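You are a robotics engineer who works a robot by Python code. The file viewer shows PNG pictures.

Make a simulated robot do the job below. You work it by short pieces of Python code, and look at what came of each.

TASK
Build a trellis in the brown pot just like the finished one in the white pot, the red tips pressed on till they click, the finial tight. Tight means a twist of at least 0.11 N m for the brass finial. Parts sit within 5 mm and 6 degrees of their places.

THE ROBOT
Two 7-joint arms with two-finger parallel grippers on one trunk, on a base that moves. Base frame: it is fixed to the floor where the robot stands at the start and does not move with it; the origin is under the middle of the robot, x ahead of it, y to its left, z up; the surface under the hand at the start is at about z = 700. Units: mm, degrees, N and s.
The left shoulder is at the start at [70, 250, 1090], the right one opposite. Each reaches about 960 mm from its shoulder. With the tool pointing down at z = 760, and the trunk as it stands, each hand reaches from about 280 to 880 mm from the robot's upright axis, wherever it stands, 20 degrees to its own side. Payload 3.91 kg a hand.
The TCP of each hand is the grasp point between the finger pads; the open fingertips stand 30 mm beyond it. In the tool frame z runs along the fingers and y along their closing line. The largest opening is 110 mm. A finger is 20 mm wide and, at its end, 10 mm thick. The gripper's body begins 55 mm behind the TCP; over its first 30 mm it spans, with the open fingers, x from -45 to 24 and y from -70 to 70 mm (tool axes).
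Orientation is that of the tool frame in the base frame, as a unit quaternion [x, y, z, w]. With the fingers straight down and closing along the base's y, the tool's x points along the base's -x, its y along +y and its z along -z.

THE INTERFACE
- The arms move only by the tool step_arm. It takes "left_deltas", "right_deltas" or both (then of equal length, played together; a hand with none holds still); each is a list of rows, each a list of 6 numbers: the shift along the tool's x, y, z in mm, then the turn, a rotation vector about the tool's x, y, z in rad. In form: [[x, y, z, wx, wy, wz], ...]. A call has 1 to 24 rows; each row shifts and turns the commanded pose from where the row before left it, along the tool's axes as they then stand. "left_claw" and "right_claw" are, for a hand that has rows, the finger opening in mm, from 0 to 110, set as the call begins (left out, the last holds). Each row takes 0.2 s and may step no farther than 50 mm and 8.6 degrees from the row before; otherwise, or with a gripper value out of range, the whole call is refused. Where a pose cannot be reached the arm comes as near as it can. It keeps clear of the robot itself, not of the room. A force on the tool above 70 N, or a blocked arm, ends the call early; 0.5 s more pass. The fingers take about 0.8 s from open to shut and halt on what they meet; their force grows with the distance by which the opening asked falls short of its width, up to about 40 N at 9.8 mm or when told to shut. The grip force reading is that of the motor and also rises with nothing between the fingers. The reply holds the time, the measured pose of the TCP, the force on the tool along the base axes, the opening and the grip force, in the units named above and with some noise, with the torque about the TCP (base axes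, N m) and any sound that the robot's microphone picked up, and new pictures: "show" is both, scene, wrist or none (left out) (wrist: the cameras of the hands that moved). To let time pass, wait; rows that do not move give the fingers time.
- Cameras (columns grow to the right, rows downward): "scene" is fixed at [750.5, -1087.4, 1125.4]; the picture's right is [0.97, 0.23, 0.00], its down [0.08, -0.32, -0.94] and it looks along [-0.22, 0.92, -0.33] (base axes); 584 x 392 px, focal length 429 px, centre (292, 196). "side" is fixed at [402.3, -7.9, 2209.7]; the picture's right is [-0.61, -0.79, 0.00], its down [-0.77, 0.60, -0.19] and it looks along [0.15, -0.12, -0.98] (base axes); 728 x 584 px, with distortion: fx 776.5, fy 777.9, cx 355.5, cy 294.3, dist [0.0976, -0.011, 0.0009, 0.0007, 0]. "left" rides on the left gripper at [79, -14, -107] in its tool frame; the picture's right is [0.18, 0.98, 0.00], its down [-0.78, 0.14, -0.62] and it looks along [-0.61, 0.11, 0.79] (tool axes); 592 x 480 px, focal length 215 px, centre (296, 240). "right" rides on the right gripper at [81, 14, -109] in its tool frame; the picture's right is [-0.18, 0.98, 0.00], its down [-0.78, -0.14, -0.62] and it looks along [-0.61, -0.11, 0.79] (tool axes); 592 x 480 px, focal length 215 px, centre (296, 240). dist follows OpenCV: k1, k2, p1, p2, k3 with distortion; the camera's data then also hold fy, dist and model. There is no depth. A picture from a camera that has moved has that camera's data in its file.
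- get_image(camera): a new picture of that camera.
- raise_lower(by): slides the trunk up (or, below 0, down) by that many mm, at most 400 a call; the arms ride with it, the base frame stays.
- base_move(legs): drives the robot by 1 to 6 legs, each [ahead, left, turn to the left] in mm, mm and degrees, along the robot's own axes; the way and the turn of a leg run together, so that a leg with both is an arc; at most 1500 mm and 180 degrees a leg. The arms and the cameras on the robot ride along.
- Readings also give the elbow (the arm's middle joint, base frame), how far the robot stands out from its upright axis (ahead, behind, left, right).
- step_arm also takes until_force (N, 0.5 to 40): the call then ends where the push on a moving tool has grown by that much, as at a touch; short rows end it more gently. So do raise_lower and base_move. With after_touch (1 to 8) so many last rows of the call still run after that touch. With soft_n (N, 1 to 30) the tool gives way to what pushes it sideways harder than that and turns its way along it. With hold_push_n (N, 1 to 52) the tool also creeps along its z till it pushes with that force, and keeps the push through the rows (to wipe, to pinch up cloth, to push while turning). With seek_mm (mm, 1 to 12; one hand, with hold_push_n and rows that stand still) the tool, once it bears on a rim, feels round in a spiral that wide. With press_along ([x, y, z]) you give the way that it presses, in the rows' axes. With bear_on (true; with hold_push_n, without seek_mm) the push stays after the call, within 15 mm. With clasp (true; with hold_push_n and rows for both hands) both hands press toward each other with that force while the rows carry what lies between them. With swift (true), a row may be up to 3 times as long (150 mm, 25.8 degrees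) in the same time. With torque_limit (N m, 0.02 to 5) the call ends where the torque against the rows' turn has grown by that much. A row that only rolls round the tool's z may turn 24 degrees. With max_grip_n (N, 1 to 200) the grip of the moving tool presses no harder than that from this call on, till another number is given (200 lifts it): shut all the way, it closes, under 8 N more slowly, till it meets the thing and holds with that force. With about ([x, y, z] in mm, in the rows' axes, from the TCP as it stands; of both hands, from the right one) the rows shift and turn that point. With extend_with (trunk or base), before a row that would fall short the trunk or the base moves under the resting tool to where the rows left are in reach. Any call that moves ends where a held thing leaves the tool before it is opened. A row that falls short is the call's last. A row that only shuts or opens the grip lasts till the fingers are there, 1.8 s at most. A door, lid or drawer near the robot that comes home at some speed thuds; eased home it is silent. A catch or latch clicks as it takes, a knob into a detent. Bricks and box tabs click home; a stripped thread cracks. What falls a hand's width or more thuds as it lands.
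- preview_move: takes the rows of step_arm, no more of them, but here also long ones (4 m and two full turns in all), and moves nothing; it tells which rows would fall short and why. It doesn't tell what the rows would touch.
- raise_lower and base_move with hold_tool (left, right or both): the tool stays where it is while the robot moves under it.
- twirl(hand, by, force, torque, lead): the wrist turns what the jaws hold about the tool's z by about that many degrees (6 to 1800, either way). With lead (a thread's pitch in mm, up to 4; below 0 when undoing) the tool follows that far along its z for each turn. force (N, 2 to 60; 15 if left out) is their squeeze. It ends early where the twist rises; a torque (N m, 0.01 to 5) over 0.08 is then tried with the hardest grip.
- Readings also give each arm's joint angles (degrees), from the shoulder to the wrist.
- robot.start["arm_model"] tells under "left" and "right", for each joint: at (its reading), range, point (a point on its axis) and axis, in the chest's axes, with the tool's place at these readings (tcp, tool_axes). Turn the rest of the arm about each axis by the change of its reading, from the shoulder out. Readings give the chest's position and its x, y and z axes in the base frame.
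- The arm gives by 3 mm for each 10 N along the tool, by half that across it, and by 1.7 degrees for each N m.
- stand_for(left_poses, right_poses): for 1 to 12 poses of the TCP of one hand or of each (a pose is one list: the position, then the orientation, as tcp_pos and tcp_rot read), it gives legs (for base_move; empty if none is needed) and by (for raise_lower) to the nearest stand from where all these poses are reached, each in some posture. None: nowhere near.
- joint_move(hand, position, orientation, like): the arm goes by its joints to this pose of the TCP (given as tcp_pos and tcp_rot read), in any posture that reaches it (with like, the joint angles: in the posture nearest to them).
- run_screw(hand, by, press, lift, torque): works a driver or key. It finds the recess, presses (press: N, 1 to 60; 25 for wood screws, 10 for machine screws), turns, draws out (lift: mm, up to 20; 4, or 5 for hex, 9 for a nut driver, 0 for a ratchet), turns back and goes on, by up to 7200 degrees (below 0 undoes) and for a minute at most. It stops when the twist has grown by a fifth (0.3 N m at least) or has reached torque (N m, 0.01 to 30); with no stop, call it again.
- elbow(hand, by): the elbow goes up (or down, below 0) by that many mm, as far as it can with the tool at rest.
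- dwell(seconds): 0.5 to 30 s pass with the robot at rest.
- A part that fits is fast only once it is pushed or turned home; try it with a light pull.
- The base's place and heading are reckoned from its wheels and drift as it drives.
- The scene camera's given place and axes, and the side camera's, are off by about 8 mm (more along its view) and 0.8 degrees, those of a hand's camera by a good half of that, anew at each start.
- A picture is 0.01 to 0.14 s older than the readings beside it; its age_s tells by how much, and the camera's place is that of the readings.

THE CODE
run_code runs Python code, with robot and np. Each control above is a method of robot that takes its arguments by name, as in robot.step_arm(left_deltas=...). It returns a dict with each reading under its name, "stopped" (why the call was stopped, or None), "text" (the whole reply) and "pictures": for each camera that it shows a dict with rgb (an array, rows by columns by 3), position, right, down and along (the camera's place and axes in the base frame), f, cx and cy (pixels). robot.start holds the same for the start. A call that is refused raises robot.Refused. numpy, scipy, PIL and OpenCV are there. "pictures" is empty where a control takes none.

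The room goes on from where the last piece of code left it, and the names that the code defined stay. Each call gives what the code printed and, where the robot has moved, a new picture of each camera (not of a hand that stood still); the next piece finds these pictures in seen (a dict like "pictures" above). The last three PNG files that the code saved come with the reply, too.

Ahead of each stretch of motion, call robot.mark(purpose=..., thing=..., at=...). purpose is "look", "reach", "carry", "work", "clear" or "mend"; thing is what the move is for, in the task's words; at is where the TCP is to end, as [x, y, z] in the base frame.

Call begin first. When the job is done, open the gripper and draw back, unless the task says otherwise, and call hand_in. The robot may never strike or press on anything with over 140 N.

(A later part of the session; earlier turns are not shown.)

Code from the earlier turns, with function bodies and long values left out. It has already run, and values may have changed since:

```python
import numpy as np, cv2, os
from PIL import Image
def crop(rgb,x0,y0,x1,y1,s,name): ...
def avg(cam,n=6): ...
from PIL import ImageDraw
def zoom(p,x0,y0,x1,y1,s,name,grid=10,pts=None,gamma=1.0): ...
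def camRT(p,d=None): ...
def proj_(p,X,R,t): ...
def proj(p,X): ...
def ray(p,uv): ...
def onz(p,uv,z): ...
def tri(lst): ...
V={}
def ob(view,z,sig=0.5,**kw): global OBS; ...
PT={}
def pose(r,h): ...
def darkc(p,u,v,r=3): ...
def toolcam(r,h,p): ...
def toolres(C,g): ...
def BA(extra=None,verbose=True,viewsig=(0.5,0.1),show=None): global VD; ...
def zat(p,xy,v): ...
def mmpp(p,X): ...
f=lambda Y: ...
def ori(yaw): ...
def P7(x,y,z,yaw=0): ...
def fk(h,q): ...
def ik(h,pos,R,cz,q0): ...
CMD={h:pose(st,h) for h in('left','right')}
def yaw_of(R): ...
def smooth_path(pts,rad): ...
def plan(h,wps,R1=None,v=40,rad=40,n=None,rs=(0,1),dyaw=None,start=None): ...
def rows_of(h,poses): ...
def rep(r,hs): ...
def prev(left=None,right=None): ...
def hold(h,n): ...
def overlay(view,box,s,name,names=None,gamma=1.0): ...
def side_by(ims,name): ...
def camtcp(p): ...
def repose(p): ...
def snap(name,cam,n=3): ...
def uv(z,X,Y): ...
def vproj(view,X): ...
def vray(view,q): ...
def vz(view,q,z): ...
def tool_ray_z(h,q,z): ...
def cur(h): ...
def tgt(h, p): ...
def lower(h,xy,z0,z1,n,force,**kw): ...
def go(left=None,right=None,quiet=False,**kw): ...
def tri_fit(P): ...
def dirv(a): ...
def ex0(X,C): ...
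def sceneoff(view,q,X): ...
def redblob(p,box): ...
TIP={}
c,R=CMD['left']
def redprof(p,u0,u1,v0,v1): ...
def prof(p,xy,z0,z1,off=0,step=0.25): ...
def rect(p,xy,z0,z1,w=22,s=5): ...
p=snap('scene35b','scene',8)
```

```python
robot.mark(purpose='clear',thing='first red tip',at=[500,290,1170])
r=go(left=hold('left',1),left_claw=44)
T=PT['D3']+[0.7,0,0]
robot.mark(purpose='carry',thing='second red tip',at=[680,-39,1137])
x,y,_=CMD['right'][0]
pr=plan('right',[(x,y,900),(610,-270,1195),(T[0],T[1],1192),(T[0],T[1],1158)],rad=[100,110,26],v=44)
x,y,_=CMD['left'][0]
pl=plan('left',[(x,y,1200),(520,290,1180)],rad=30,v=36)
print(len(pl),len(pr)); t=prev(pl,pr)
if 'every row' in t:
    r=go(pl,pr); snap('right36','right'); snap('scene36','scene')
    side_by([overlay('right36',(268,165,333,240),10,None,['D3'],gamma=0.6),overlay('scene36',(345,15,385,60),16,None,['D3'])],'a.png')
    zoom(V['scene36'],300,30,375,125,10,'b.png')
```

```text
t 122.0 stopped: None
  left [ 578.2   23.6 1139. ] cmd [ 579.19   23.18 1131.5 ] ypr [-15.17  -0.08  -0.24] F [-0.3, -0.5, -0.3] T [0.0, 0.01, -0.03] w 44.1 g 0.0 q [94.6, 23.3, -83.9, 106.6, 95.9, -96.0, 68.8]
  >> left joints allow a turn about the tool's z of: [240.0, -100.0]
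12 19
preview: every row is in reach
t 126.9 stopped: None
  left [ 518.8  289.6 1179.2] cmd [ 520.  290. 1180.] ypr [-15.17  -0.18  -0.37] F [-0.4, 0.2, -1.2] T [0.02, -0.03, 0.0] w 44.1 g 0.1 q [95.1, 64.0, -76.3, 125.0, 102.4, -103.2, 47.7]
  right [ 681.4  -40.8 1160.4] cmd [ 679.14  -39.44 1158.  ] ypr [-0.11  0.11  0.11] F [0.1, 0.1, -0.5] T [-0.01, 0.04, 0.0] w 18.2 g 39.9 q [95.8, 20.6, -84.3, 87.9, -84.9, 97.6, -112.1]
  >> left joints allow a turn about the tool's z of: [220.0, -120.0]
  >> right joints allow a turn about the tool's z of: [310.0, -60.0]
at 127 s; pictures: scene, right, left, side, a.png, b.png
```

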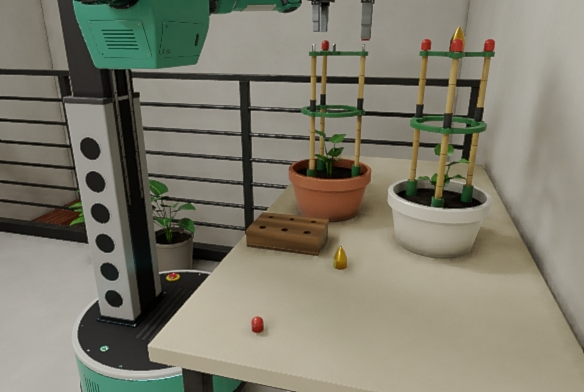

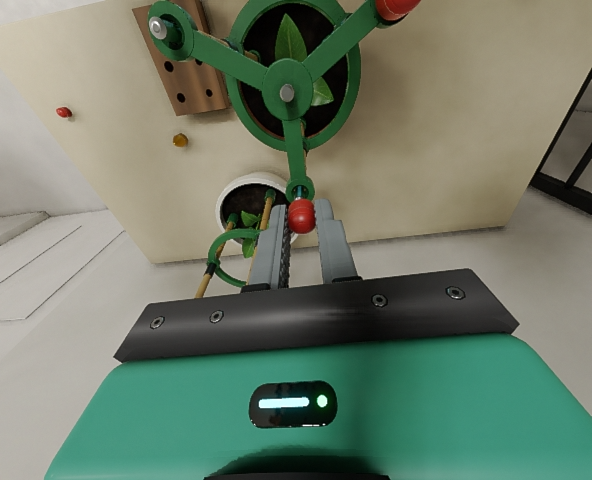

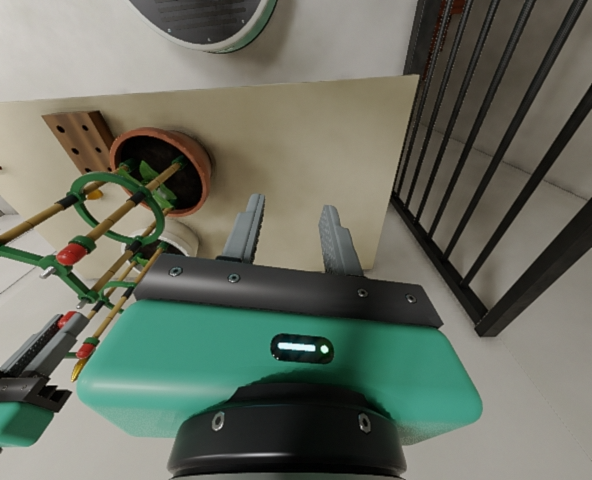

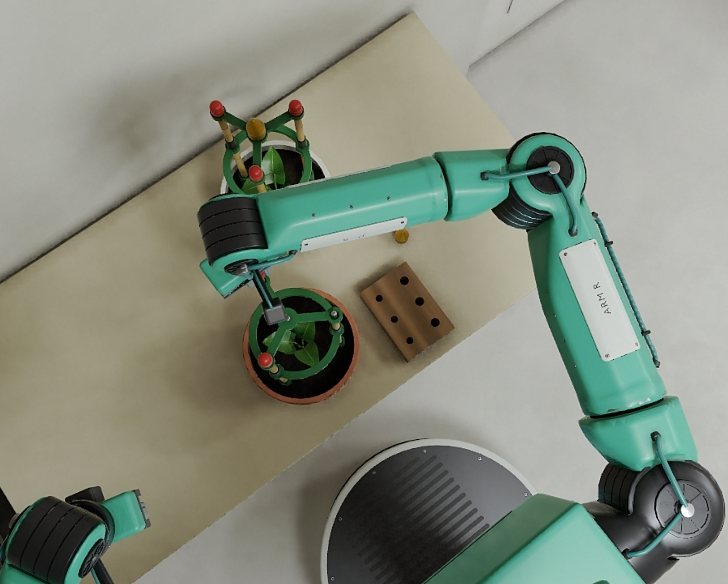

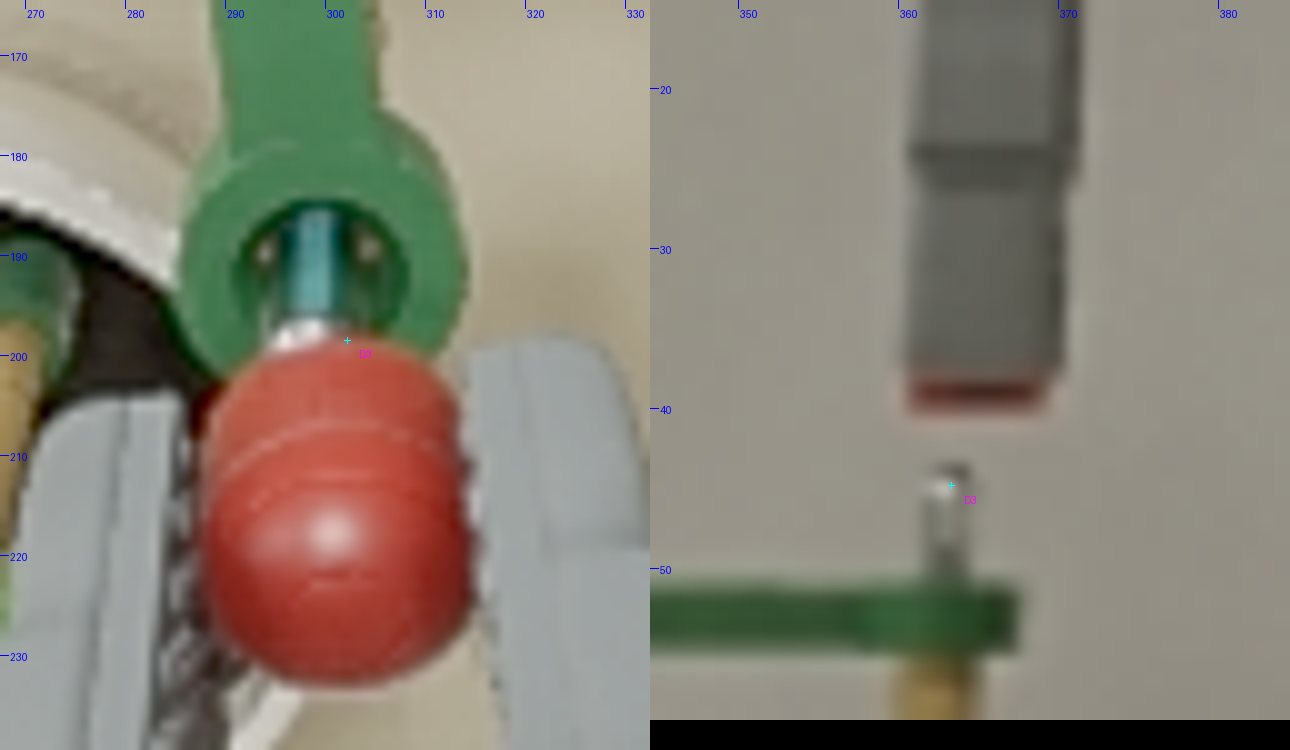

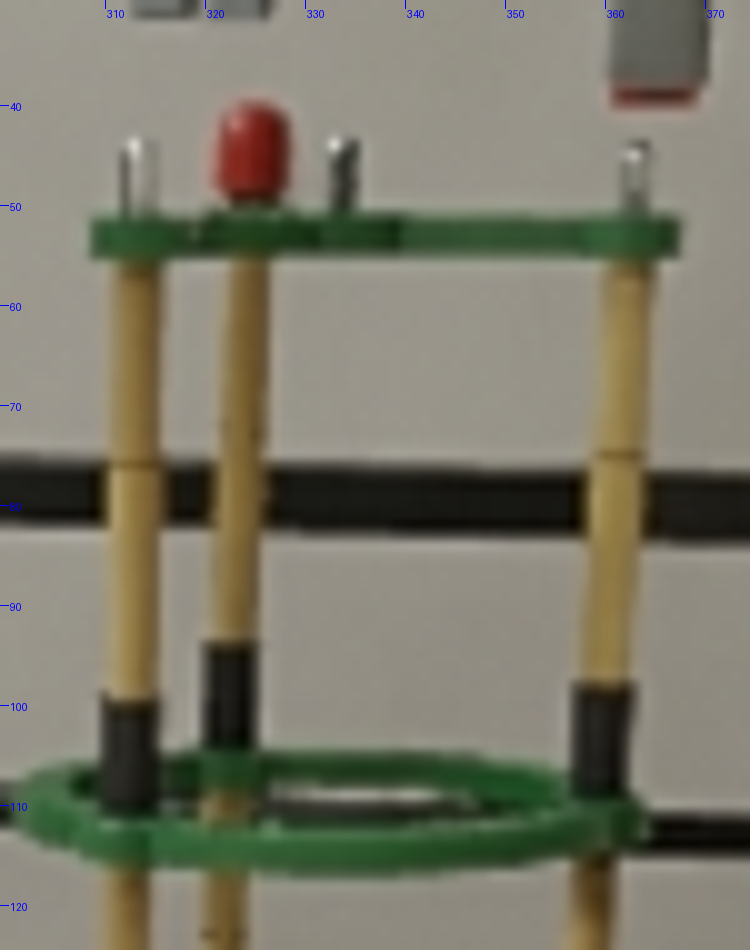

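```python
z=(268,165,10)
e=tool_ray_z('right',uv(z,321,278),58.5); print('eye',e,'tip',TIP['right'])
d=np.array([-0.5*(4.0+(e[0]-TIP['right'][0])),-0.9]); print(d)
assert -5.5<d[0]<-2
robot.mark(purpose='work',thing='second red tip',at=[678,-40,1137])
c,R=CMD['right']; xy=c[:2]+d+[0.6,0]
r=lower('right',xy,1156,1143,4,6)
if not r['stopped']:
    r=go(right=[(np.r_[xy,zz],R) for zz in(1139.5,1136,1133,1130.5,1130.5,1130.5)],until_force=25)
snap('right37','right'); snap('scene37','scene'); zoom(V['scene37'],300,30,375,125,10,'a.png')
```

```text
eye [ 3.14 -0.67 58.5 ] tip [ 1.44 -0.27 25.5 ]
[-2.85 -0.9 ]
t 128.2 stopped: None
  right [ 679.2  -41.5 1146.8] cmd [ 676.89  -40.34 1143.  ] ypr [-0.11  0.11  0.11] F [-0.1, -0.2, 2.1] T [-0.01, -0.01, 0.0] w 18.2 g 40.5 q [94.8, 21.2, -84.8, 88.8, -85.7, 96.7, -111.9]
  >> right joints allow a turn about the tool's z of: [280.0, -60.0]
t 129.5 stopped: None
  right [ 677.7  -41.6 1139.1] cmd [ 676.89  -40.34 1130.5 ] ypr [-0.11 -0.    0.11] F [1.5, -0.4, 10.9] T [0.0, 0.03, -0.02] w 18.2 g 40.2 q [94.1, 21.2, -85.2, 88.9, -86.4, 96.1, -111.9]
  >> right joints allow a turn about the tool's z of: [280.0, -60.0]
  >> heard: snap
at 130 s; pictures: scene, right, side, a.png
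```

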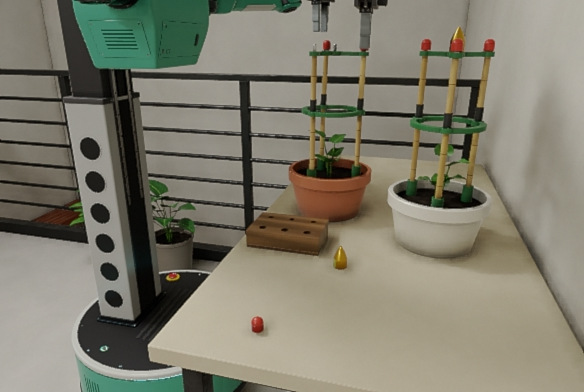

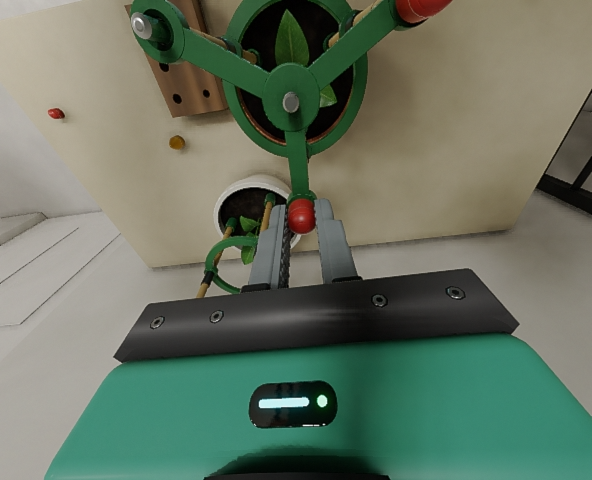

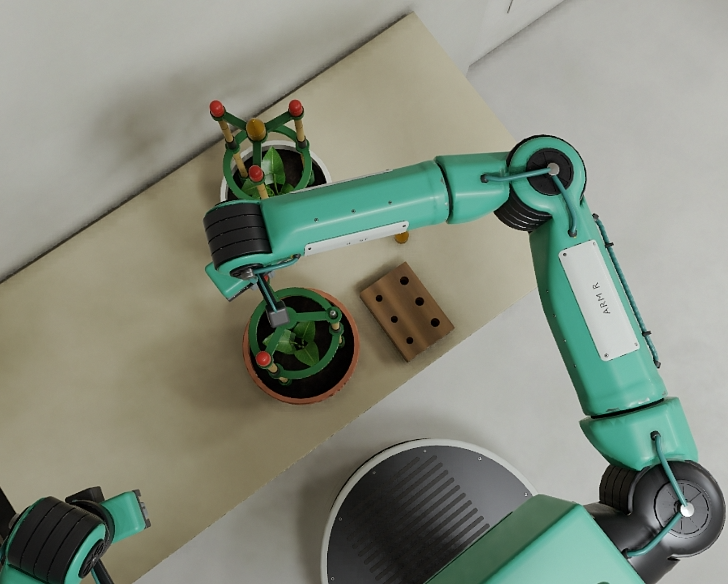

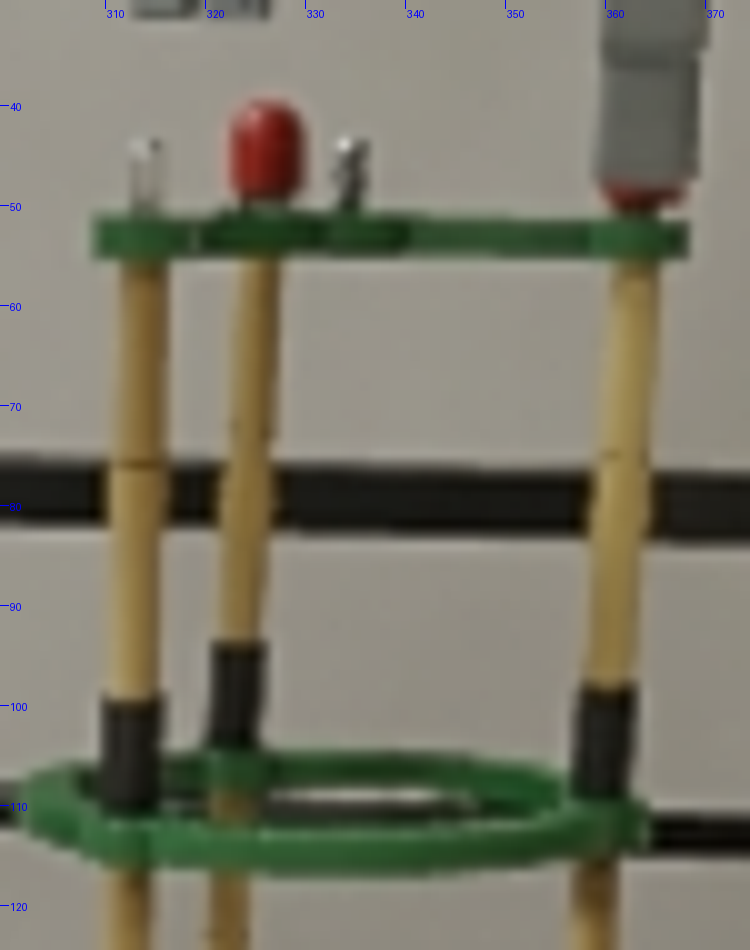

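```python
robot.mark(purpose='clear',thing='second red tip',at=[678,-40,1180])
r=go(right=hold('right',1),right_claw=44)
robot.mark(purpose='reach',thing='third red tip',at=[576,-556,735])
x,y,_=CMD['right'][0]; A=PT['T2']
pr=plan('right',[(x,y,1205),(630,-290,1180),(A[0]-1.5,A[1],920),(A[0]-1.5,A[1],734.5)],rad=[35,120,100],v=46)
t=prev(right=pr)
if 'every row' in t:
    r=go(right=pr); snap('right38','right'); snap('scene38','scene'); snap('side38','side')
    side_by([overlay('right38',(240,160,370,280),5,None,['T2']),overlay('side38',(240,255,365,400),6,None,['D1','D2','D3','DS'])],'a.png')
    overlay('scene38',(295,25,385,75),12,'c.png',['D1','D2','D3','DS'])
```

```text
t 130.6 stopped: None
  right [ 679.7  -43.  1136.1] cmd [ 676.89  -40.34 1130.5 ] ypr [-0.23  0.23  0.  ] F [0.3, 1.0, 0.0] T [0.0, -0.02, 0.03] w 44.2 g 0.0 q [94.1, 21.2, -85.2, 88.9, -86.3, 96.2, -111.9]
  >> right joints allow a turn about the tool's z of: [280.0, -60.0]
preview: every row is in reach
t 136.0 stopped: None
  right [ 575.  -555.4  736.1] cmd [ 574.41 -556.04  734.5 ] ypr [-0.23  0.23  0.12] F [-0.5, -0.7, -0.4] T [0.02, -0.02, -0.02] w 44.2 g 0.1 q [58.6, 66.2, -98.6, 77.7, -95.6, 50.9, -165.5]
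  >> right joints allow a turn about the tool's z of: [340.0, 0.0]
at 136 s; pictures: scene, right, side, a.png, c.png
```

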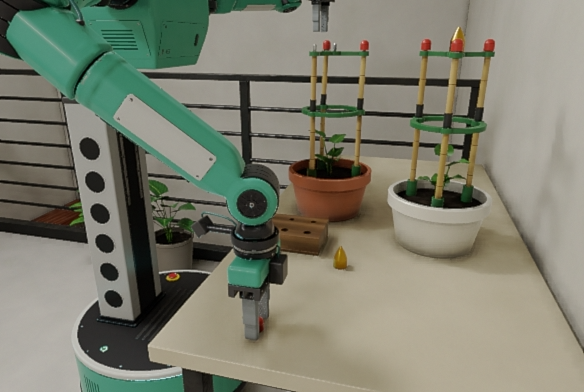

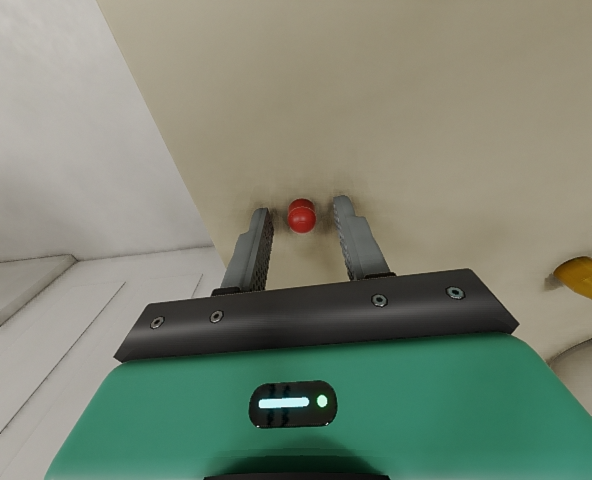

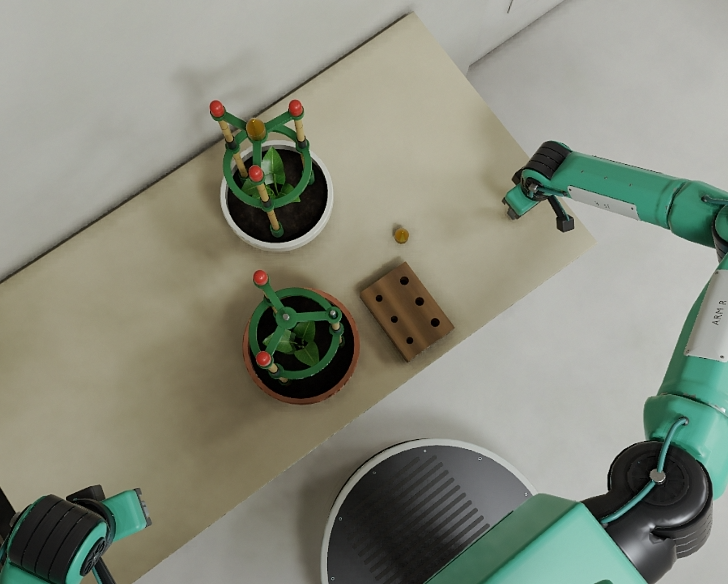

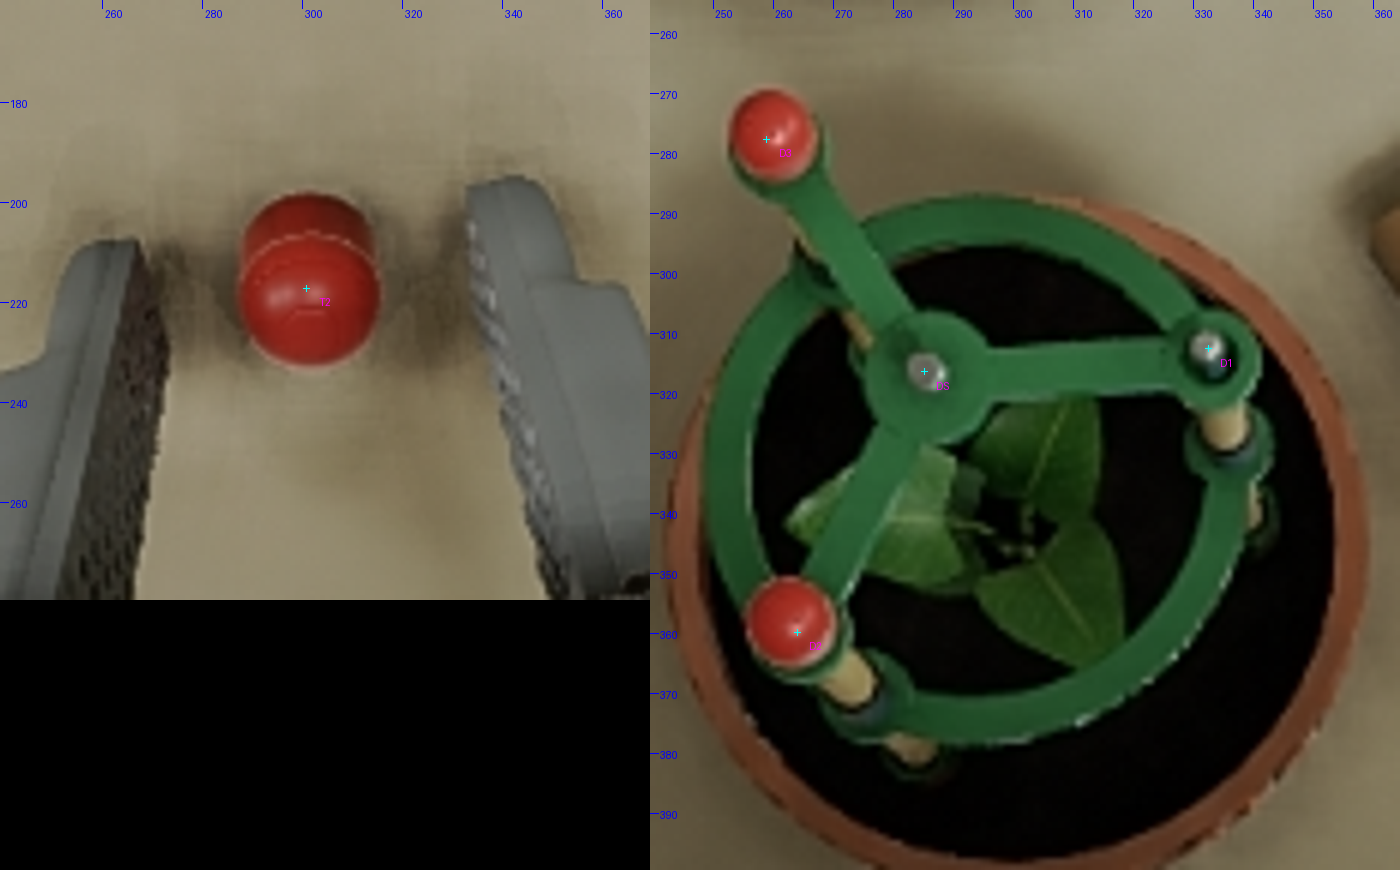

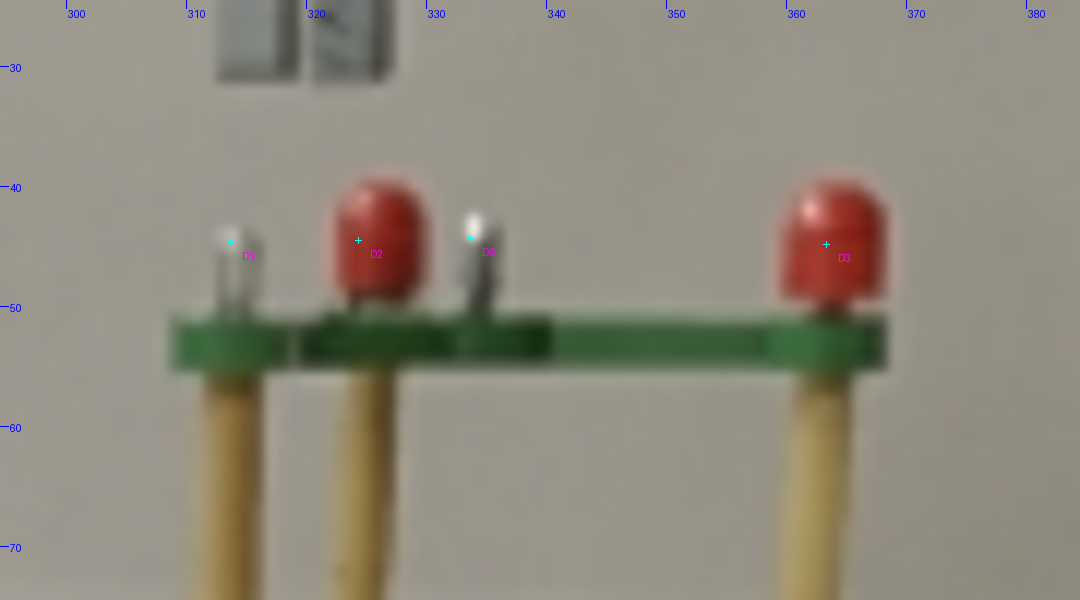

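```python
r=go(right=hold('right',1),right_claw=0)
assert 16<r['right_grip_width']<20
snap('right39','right'); q,bb=redblob(V['right39'],(265,180,330,245)); TIP['right']=tool_ray_z('right',q,25.5); print(q,bb,TIP['right'])
T=np.array([571.8,-92.8])
robot.mark(purpose='carry',thing='third red tip',at=[574,-93,1137])
x,y,_=CMD['right'][0]
pr=plan('right',[(x,y,900),(573,-300,1195),(T[0],T[1],1192),(T[0],T[1],1158)],rad=[100,110,26],v=45)
t=prev(right=pr)
if 'every row' in t:
    r=go(right=pr); snap('right40','right'); snap('scene40','scene')
    side_by([overlay('right40',(268,165,333,240),10,None,['D1'],gamma=0.6),overlay('scene40',(297,15,337,60),16,None,['D1'])],'a.png')
```

```text
t 136.9 stopped: None
  right [ 575.  -555.   735.7] cmd [ 574.41 -556.04  734.5 ] ypr [-0.11  0.23  0.11] F [-0.7, -0.2, -0.1] T [-0.05, 0.0, -0.01] w 18.7 g 40.2 q [58.5, 66.1, -98.5, 77.6, -95.5, 51.0, -165.6]
  >> right joints allow a turn about the tool's z of: [340.0, 0.0]
[301.34 216.5 ] (np.int64(288), np.int64(315), np.int64(200), np.int64(233)) [ 0.59 -0.13 25.5 ]
preview: every row is in reach
t 141.8 stopped: None
  right [ 571.3  -93.5 1159.4] cmd [ 571.8  -92.8 1158. ] ypr [-0.11  0.23  0.  ] F [0.7, 1.1, -0.3] T [-0.01, 0.0, -0.02] w 18.7 g 39.7 q [95.7, 32.9, -82.2, 111.9, -81.4, 98.1, -100.0]
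  >> right joints allow a turn about the tool's z of: [300.0, -70.0]
at 142 s; pictures: scene, right, side, a.png
```

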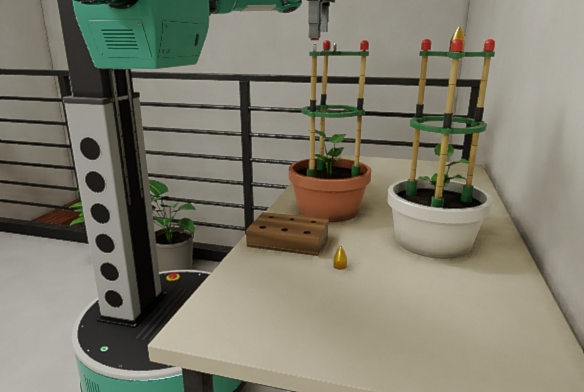

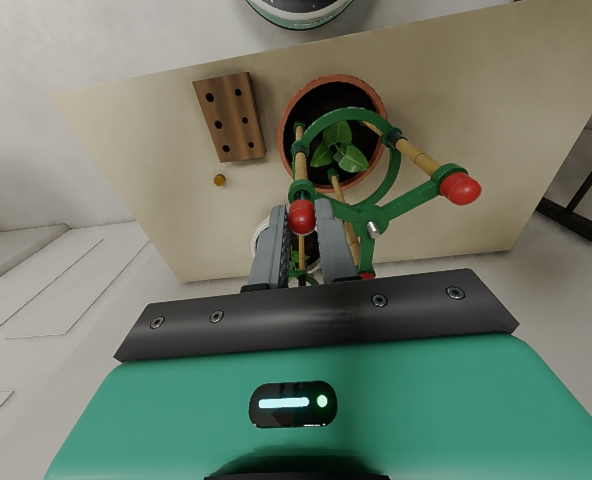

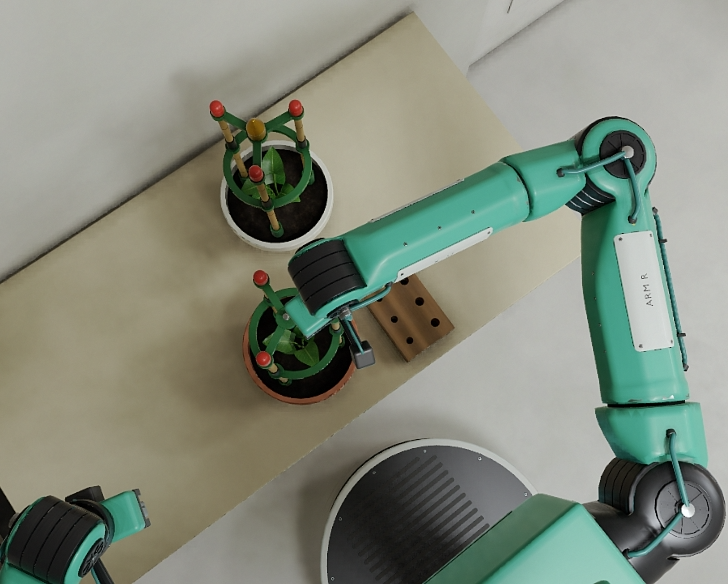

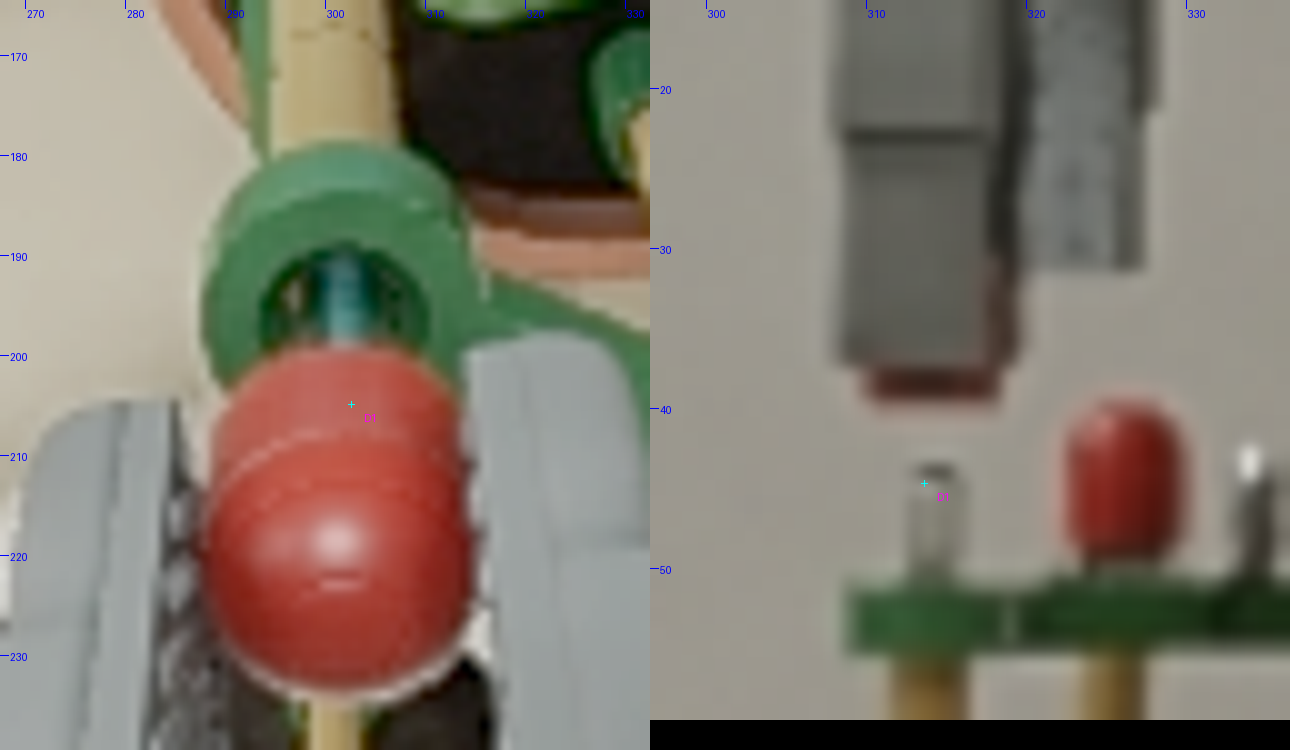

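```python
robot.mark(purpose='work',thing='third red tip',at=[573,-93,1137])
c,R=CMD['right']; xy=c[:2]+[0.2,0.6]
r=lower('right',xy,1156,1143,4,6)
if not r['stopped']:
    r=go(right=[(np.r_[xy,zz],R) for zz in(1139.5,1136,1133,1130.5,1130.5,1130.5)],until_force=25)
snap('right41','right'); snap('scene41','scene'); overlay('scene41',(300,30,375,125),10,'a.png',['D1','D2','D3','DS'])
print(PT['F'])
```

```text
t 143.1 stopped: None
  right [ 572.8  -93.  1145. ] cmd [ 572.   -92.2 1143. ] ypr [-0.11  0.11  0.11] F [0.1, -0.1, 3.1] T [-0.06, 0.02, -0.01] w 18.7 g 40.0 q [94.4, 32.9, -83.0, 112.1, -82.9, 97.1, -100.1]
  >> right joints allow a turn about the tool's z of: [270.0, -70.0]
t 144.5 stopped: None
  right [ 573.3  -93.2 1138.2] cmd [ 572.   -92.2 1130.5] ypr [-0.11 -0.11  0.34] F [0.4, 0.4, 14.7] T [-0.02, 0.01, 0.0] w 18.7 g 40.0 q [93.7, 33.0, -83.3, 112.3, -84.0, 96.4, -100.2]
  >> right joints allow a turn about the tool's z of: [270.0, -70.0]
  >> heard: snap
[ 675.75 -327.06  743.56]
at 145 s; pictures: scene, right, side, a.png
```

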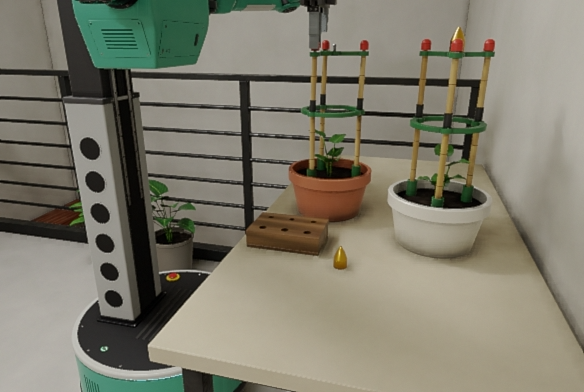

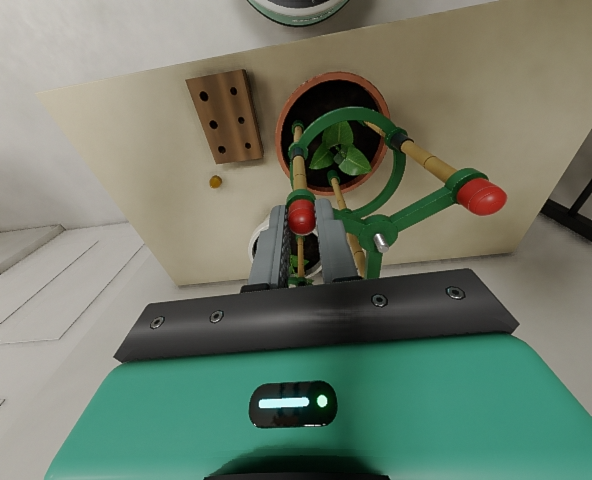

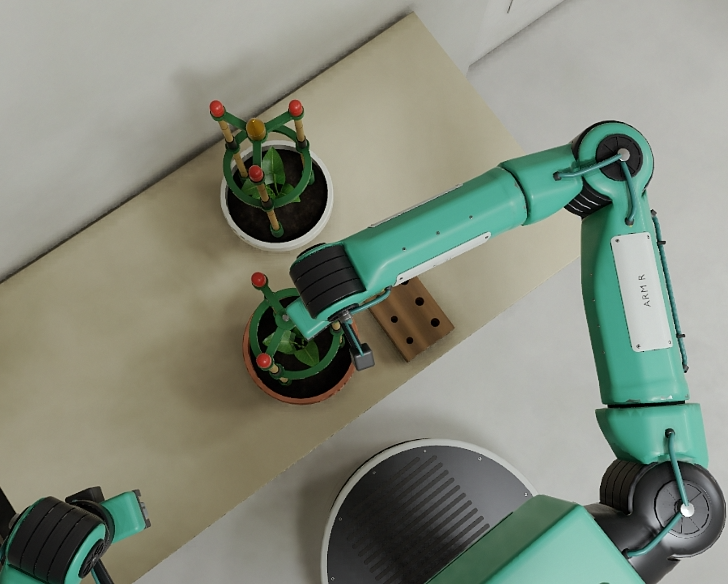

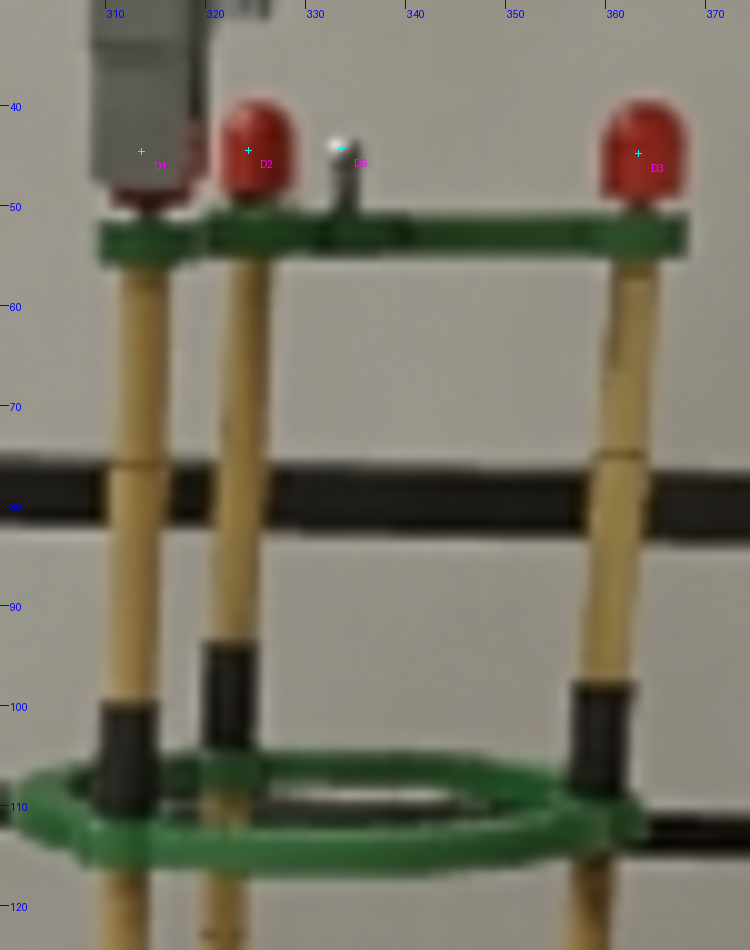

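```python
robot.mark(purpose='clear',thing='third red tip',at=[573,-93,1180])
r=go(right=hold('right',1),right_claw=50)
A=PT['F']; robot.mark(purpose='reach',thing='brass finial',at=[676,-327,735])
x,y,_=CMD['right'][0]
pr=plan('right',[(x,y,1205),(A[0]-2,A[1],1130),(A[0]-2,A[1],734.5)],rad=[35,130],v=45)
t=prev(right=pr)
if 'every row' in t:
    r=go(right=pr); snap('right42','right'); snap('scene42','scene'); snap('side42','side')
    side_by([overlay('right42',(245,165,360,280),6,None,['F'],gamma=0.8),overlay('side42',(240,255,365,400),6,None,['D1','D2','D3','DS'])],'a.png')
    side_by([overlay('scene42',(295,25,385,75),10,None,['D1','D2','D3','DS']),overlay('scene42',(320,225,360,280),10,None,['F'])],'c.png')
```

```text
t 146.0 stopped: None
  right [ 574.5  -93.4 1138.9] cmd [ 572.   -92.2 1130.5] ypr [0.   0.   0.11] F [-0.2, 0.7, 0.2] T [0.02, -0.02, 0.01] w 49.5 g 0.0 q [93.8, 33.0, -83.2, 112.3, -83.7, 96.7, -100.1]
  >> right joints allow a turn about the tool's z of: [270.0, -70.0]
preview: every row is in reach
t 150.7 stopped: None
  right [ 675.2 -326.3  733.3] cmd [ 673.75 -327.06  734.5 ] ypr [0.   0.   0.23] F [-0.2, 0.3, -0.2] T [0.02, -0.01, 0.01] w 49.5 g 0.1 q [60.5, 43.0, -94.1, 75.5, -106.3, 61.4, -142.5]
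  >> right joints allow a turn about the tool's z of: [340.0, -30.0]
at 151 s; pictures: scene, right, side, a.png, c.png
```

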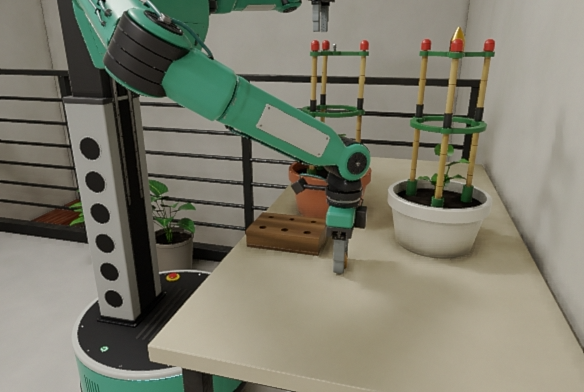

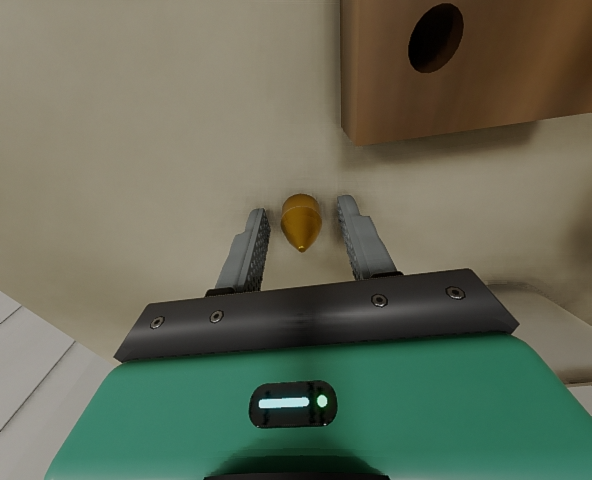

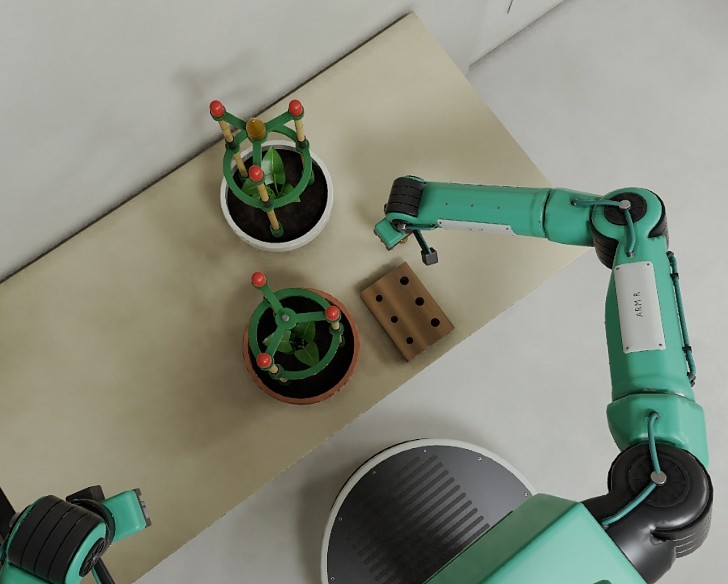

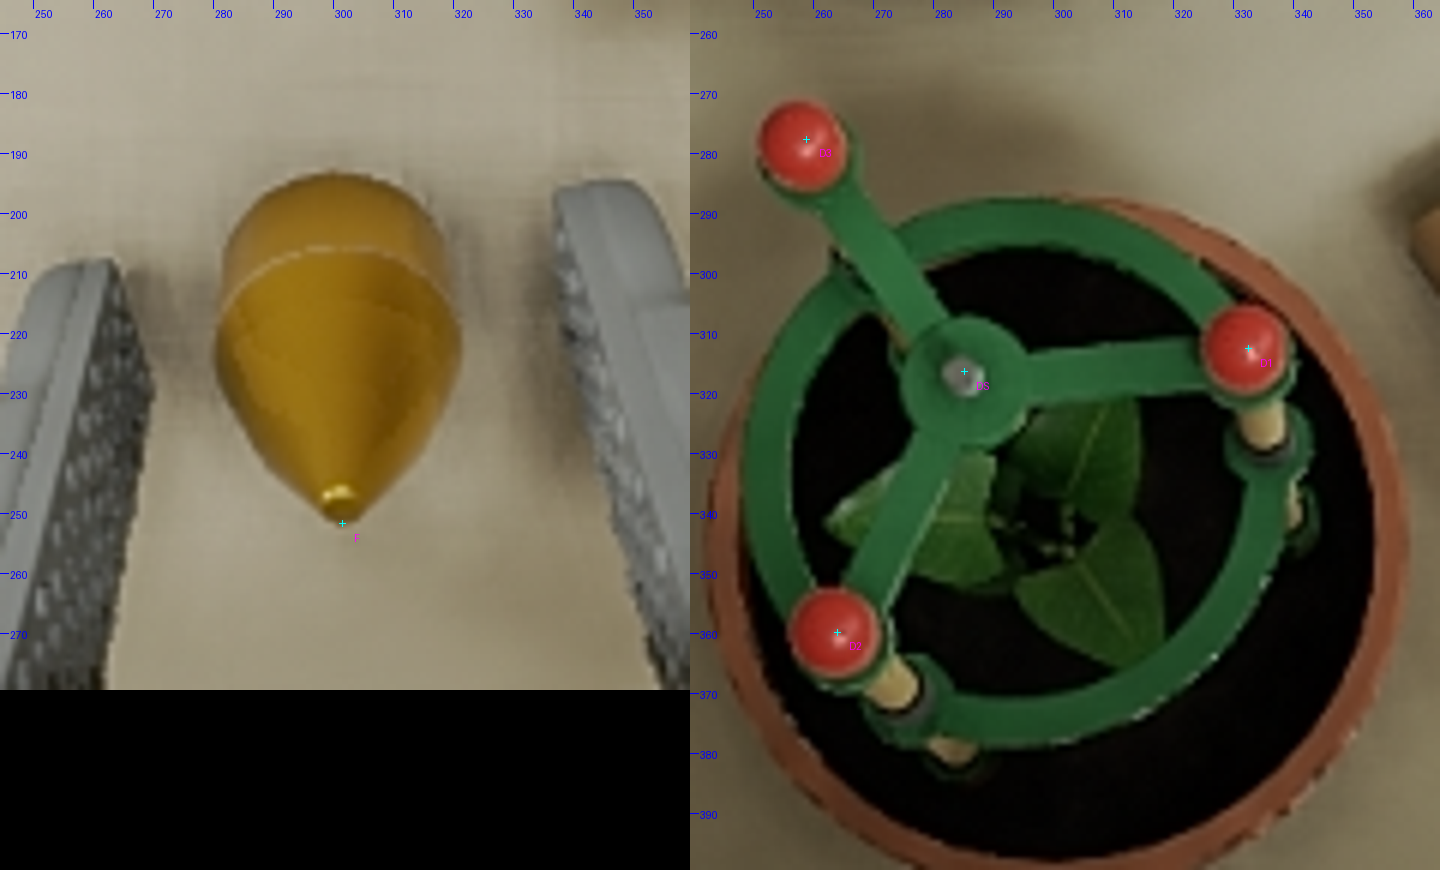

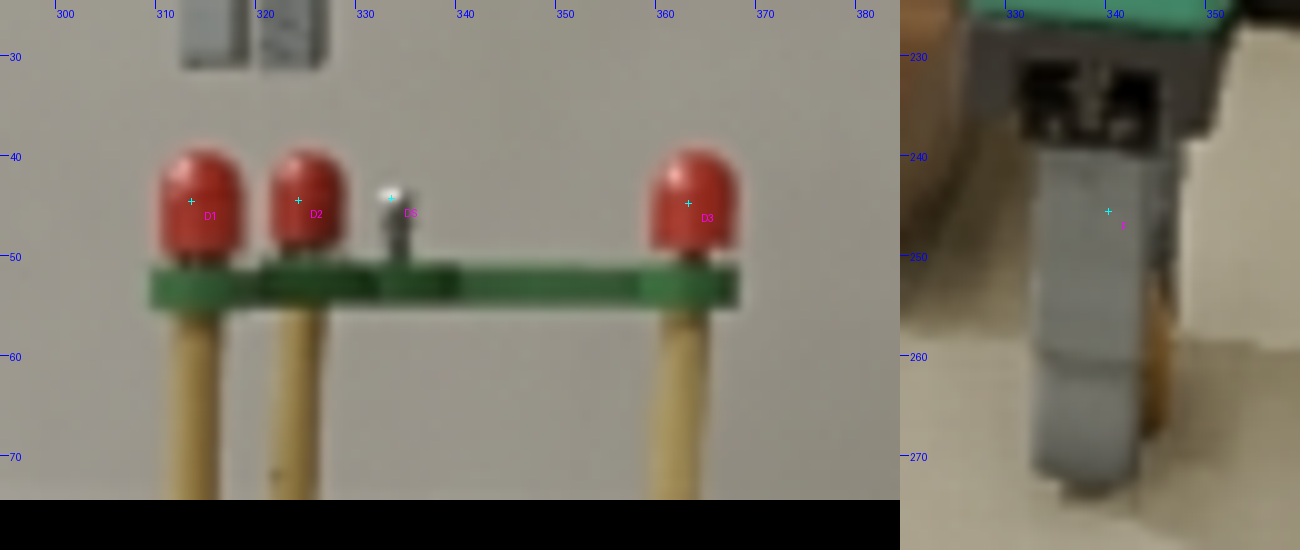

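```python
z=(245,165,6)
for zt in(33.5,34.8,36):
    a=tool_ray_z('right',uv(z,335,172),zt); b=tool_ray_z('right',uv(z,341,505),zt-44.5)
    l,rr=tool_ray_z('right',uv(z,215,352),zt-18),tool_ray_z('right',uv(z,461,335),zt-18)
    print(zt,'base centre',a-[13,0,0],'apex',b,'dia',np.linalg.norm(l-rr),(l+rr)/2)
PT['DS']=tri([(V['side42'],uv((240,255,6),961-690,373)),(V['scene42'],uv((295,25,10),398,197))]); print(PT['DS'])
```

```text
33.5 base centre [ 1.28  1.51 33.5 ] apex [  2.39  -0.36 -11.  ] dia 26.847535861344625 [ 2.86 -0.31 15.5 ]
34.8 base centre [ 0.66  1.42 34.8 ] apex [ 1.3  -0.52 -9.7 ] dia 27.144379566825904 [ 2.02 -0.44 16.8 ]
36 base centre [ 0.08  1.34 36.  ] apex [ 0.28 -0.67 -8.5 ] dia 27.41838914111631 [ 1.24 -0.55 18.  ]
[ 610.55  -34.79 1113.96]
at 151 s; pictures: none, as the robot has not moved
```

```python
r=go(right=hold('right',1),right_claw=0)
assert 22<r['right_grip_width']<29
T=np.array([609.2,-34.8])
robot.mark(purpose='carry',thing='brass finial',at=[610,-35,1145])
x,y,_=CMD['right'][0]
pr=plan('right',[(x,y,1200),(T[0],T[1],1195),(T[0],T[1],1158)],rad=[150,26],v=44)
t=prev(right=pr)
if 'every row' in t:
    r=go(right=pr); snap('right43','right'); snap('scene43','scene')
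    side_by([overlay('right43',(260,160,340,260),8,None,['DS'],gamma=0.7),overlay('scene43',(314,15,354,60),16,None,['DS'])],'a.png')
```

```text
t 151.3 stopped: None
  right [ 675.1 -326.7  733.2] cmd [ 673.75 -327.06  734.5 ] ypr [-0.    0.11  0.11] F [0.4, 0.2, -0.2] T [0.0, 0.03, -0.02] w 26.6 g 40.5 q [60.5, 43.0, -94.1, 75.5, -106.3, 61.5, -142.6]
  >> right joints allow a turn about the tool's z of: [340.0, -30.0]
preview: every row is in reach
t 156.2 stopped: None
  right [ 609.6  -34.4 1158.5] cmd [ 609.2  -34.8 1158. ] ypr [-0.    0.11  0.11] F [0.1, -0.4, -0.2] T [-0.04, 0.0, -0.03] w 26.6 g 40.6 q [95.4, 23.3, -82.9, 101.1, -83.3, 97.8, -101.4]
  >> right joints allow a turn about the tool's z of: [300.0, -70.0]
at 156 s; pictures: scene, right, side, a.png
```

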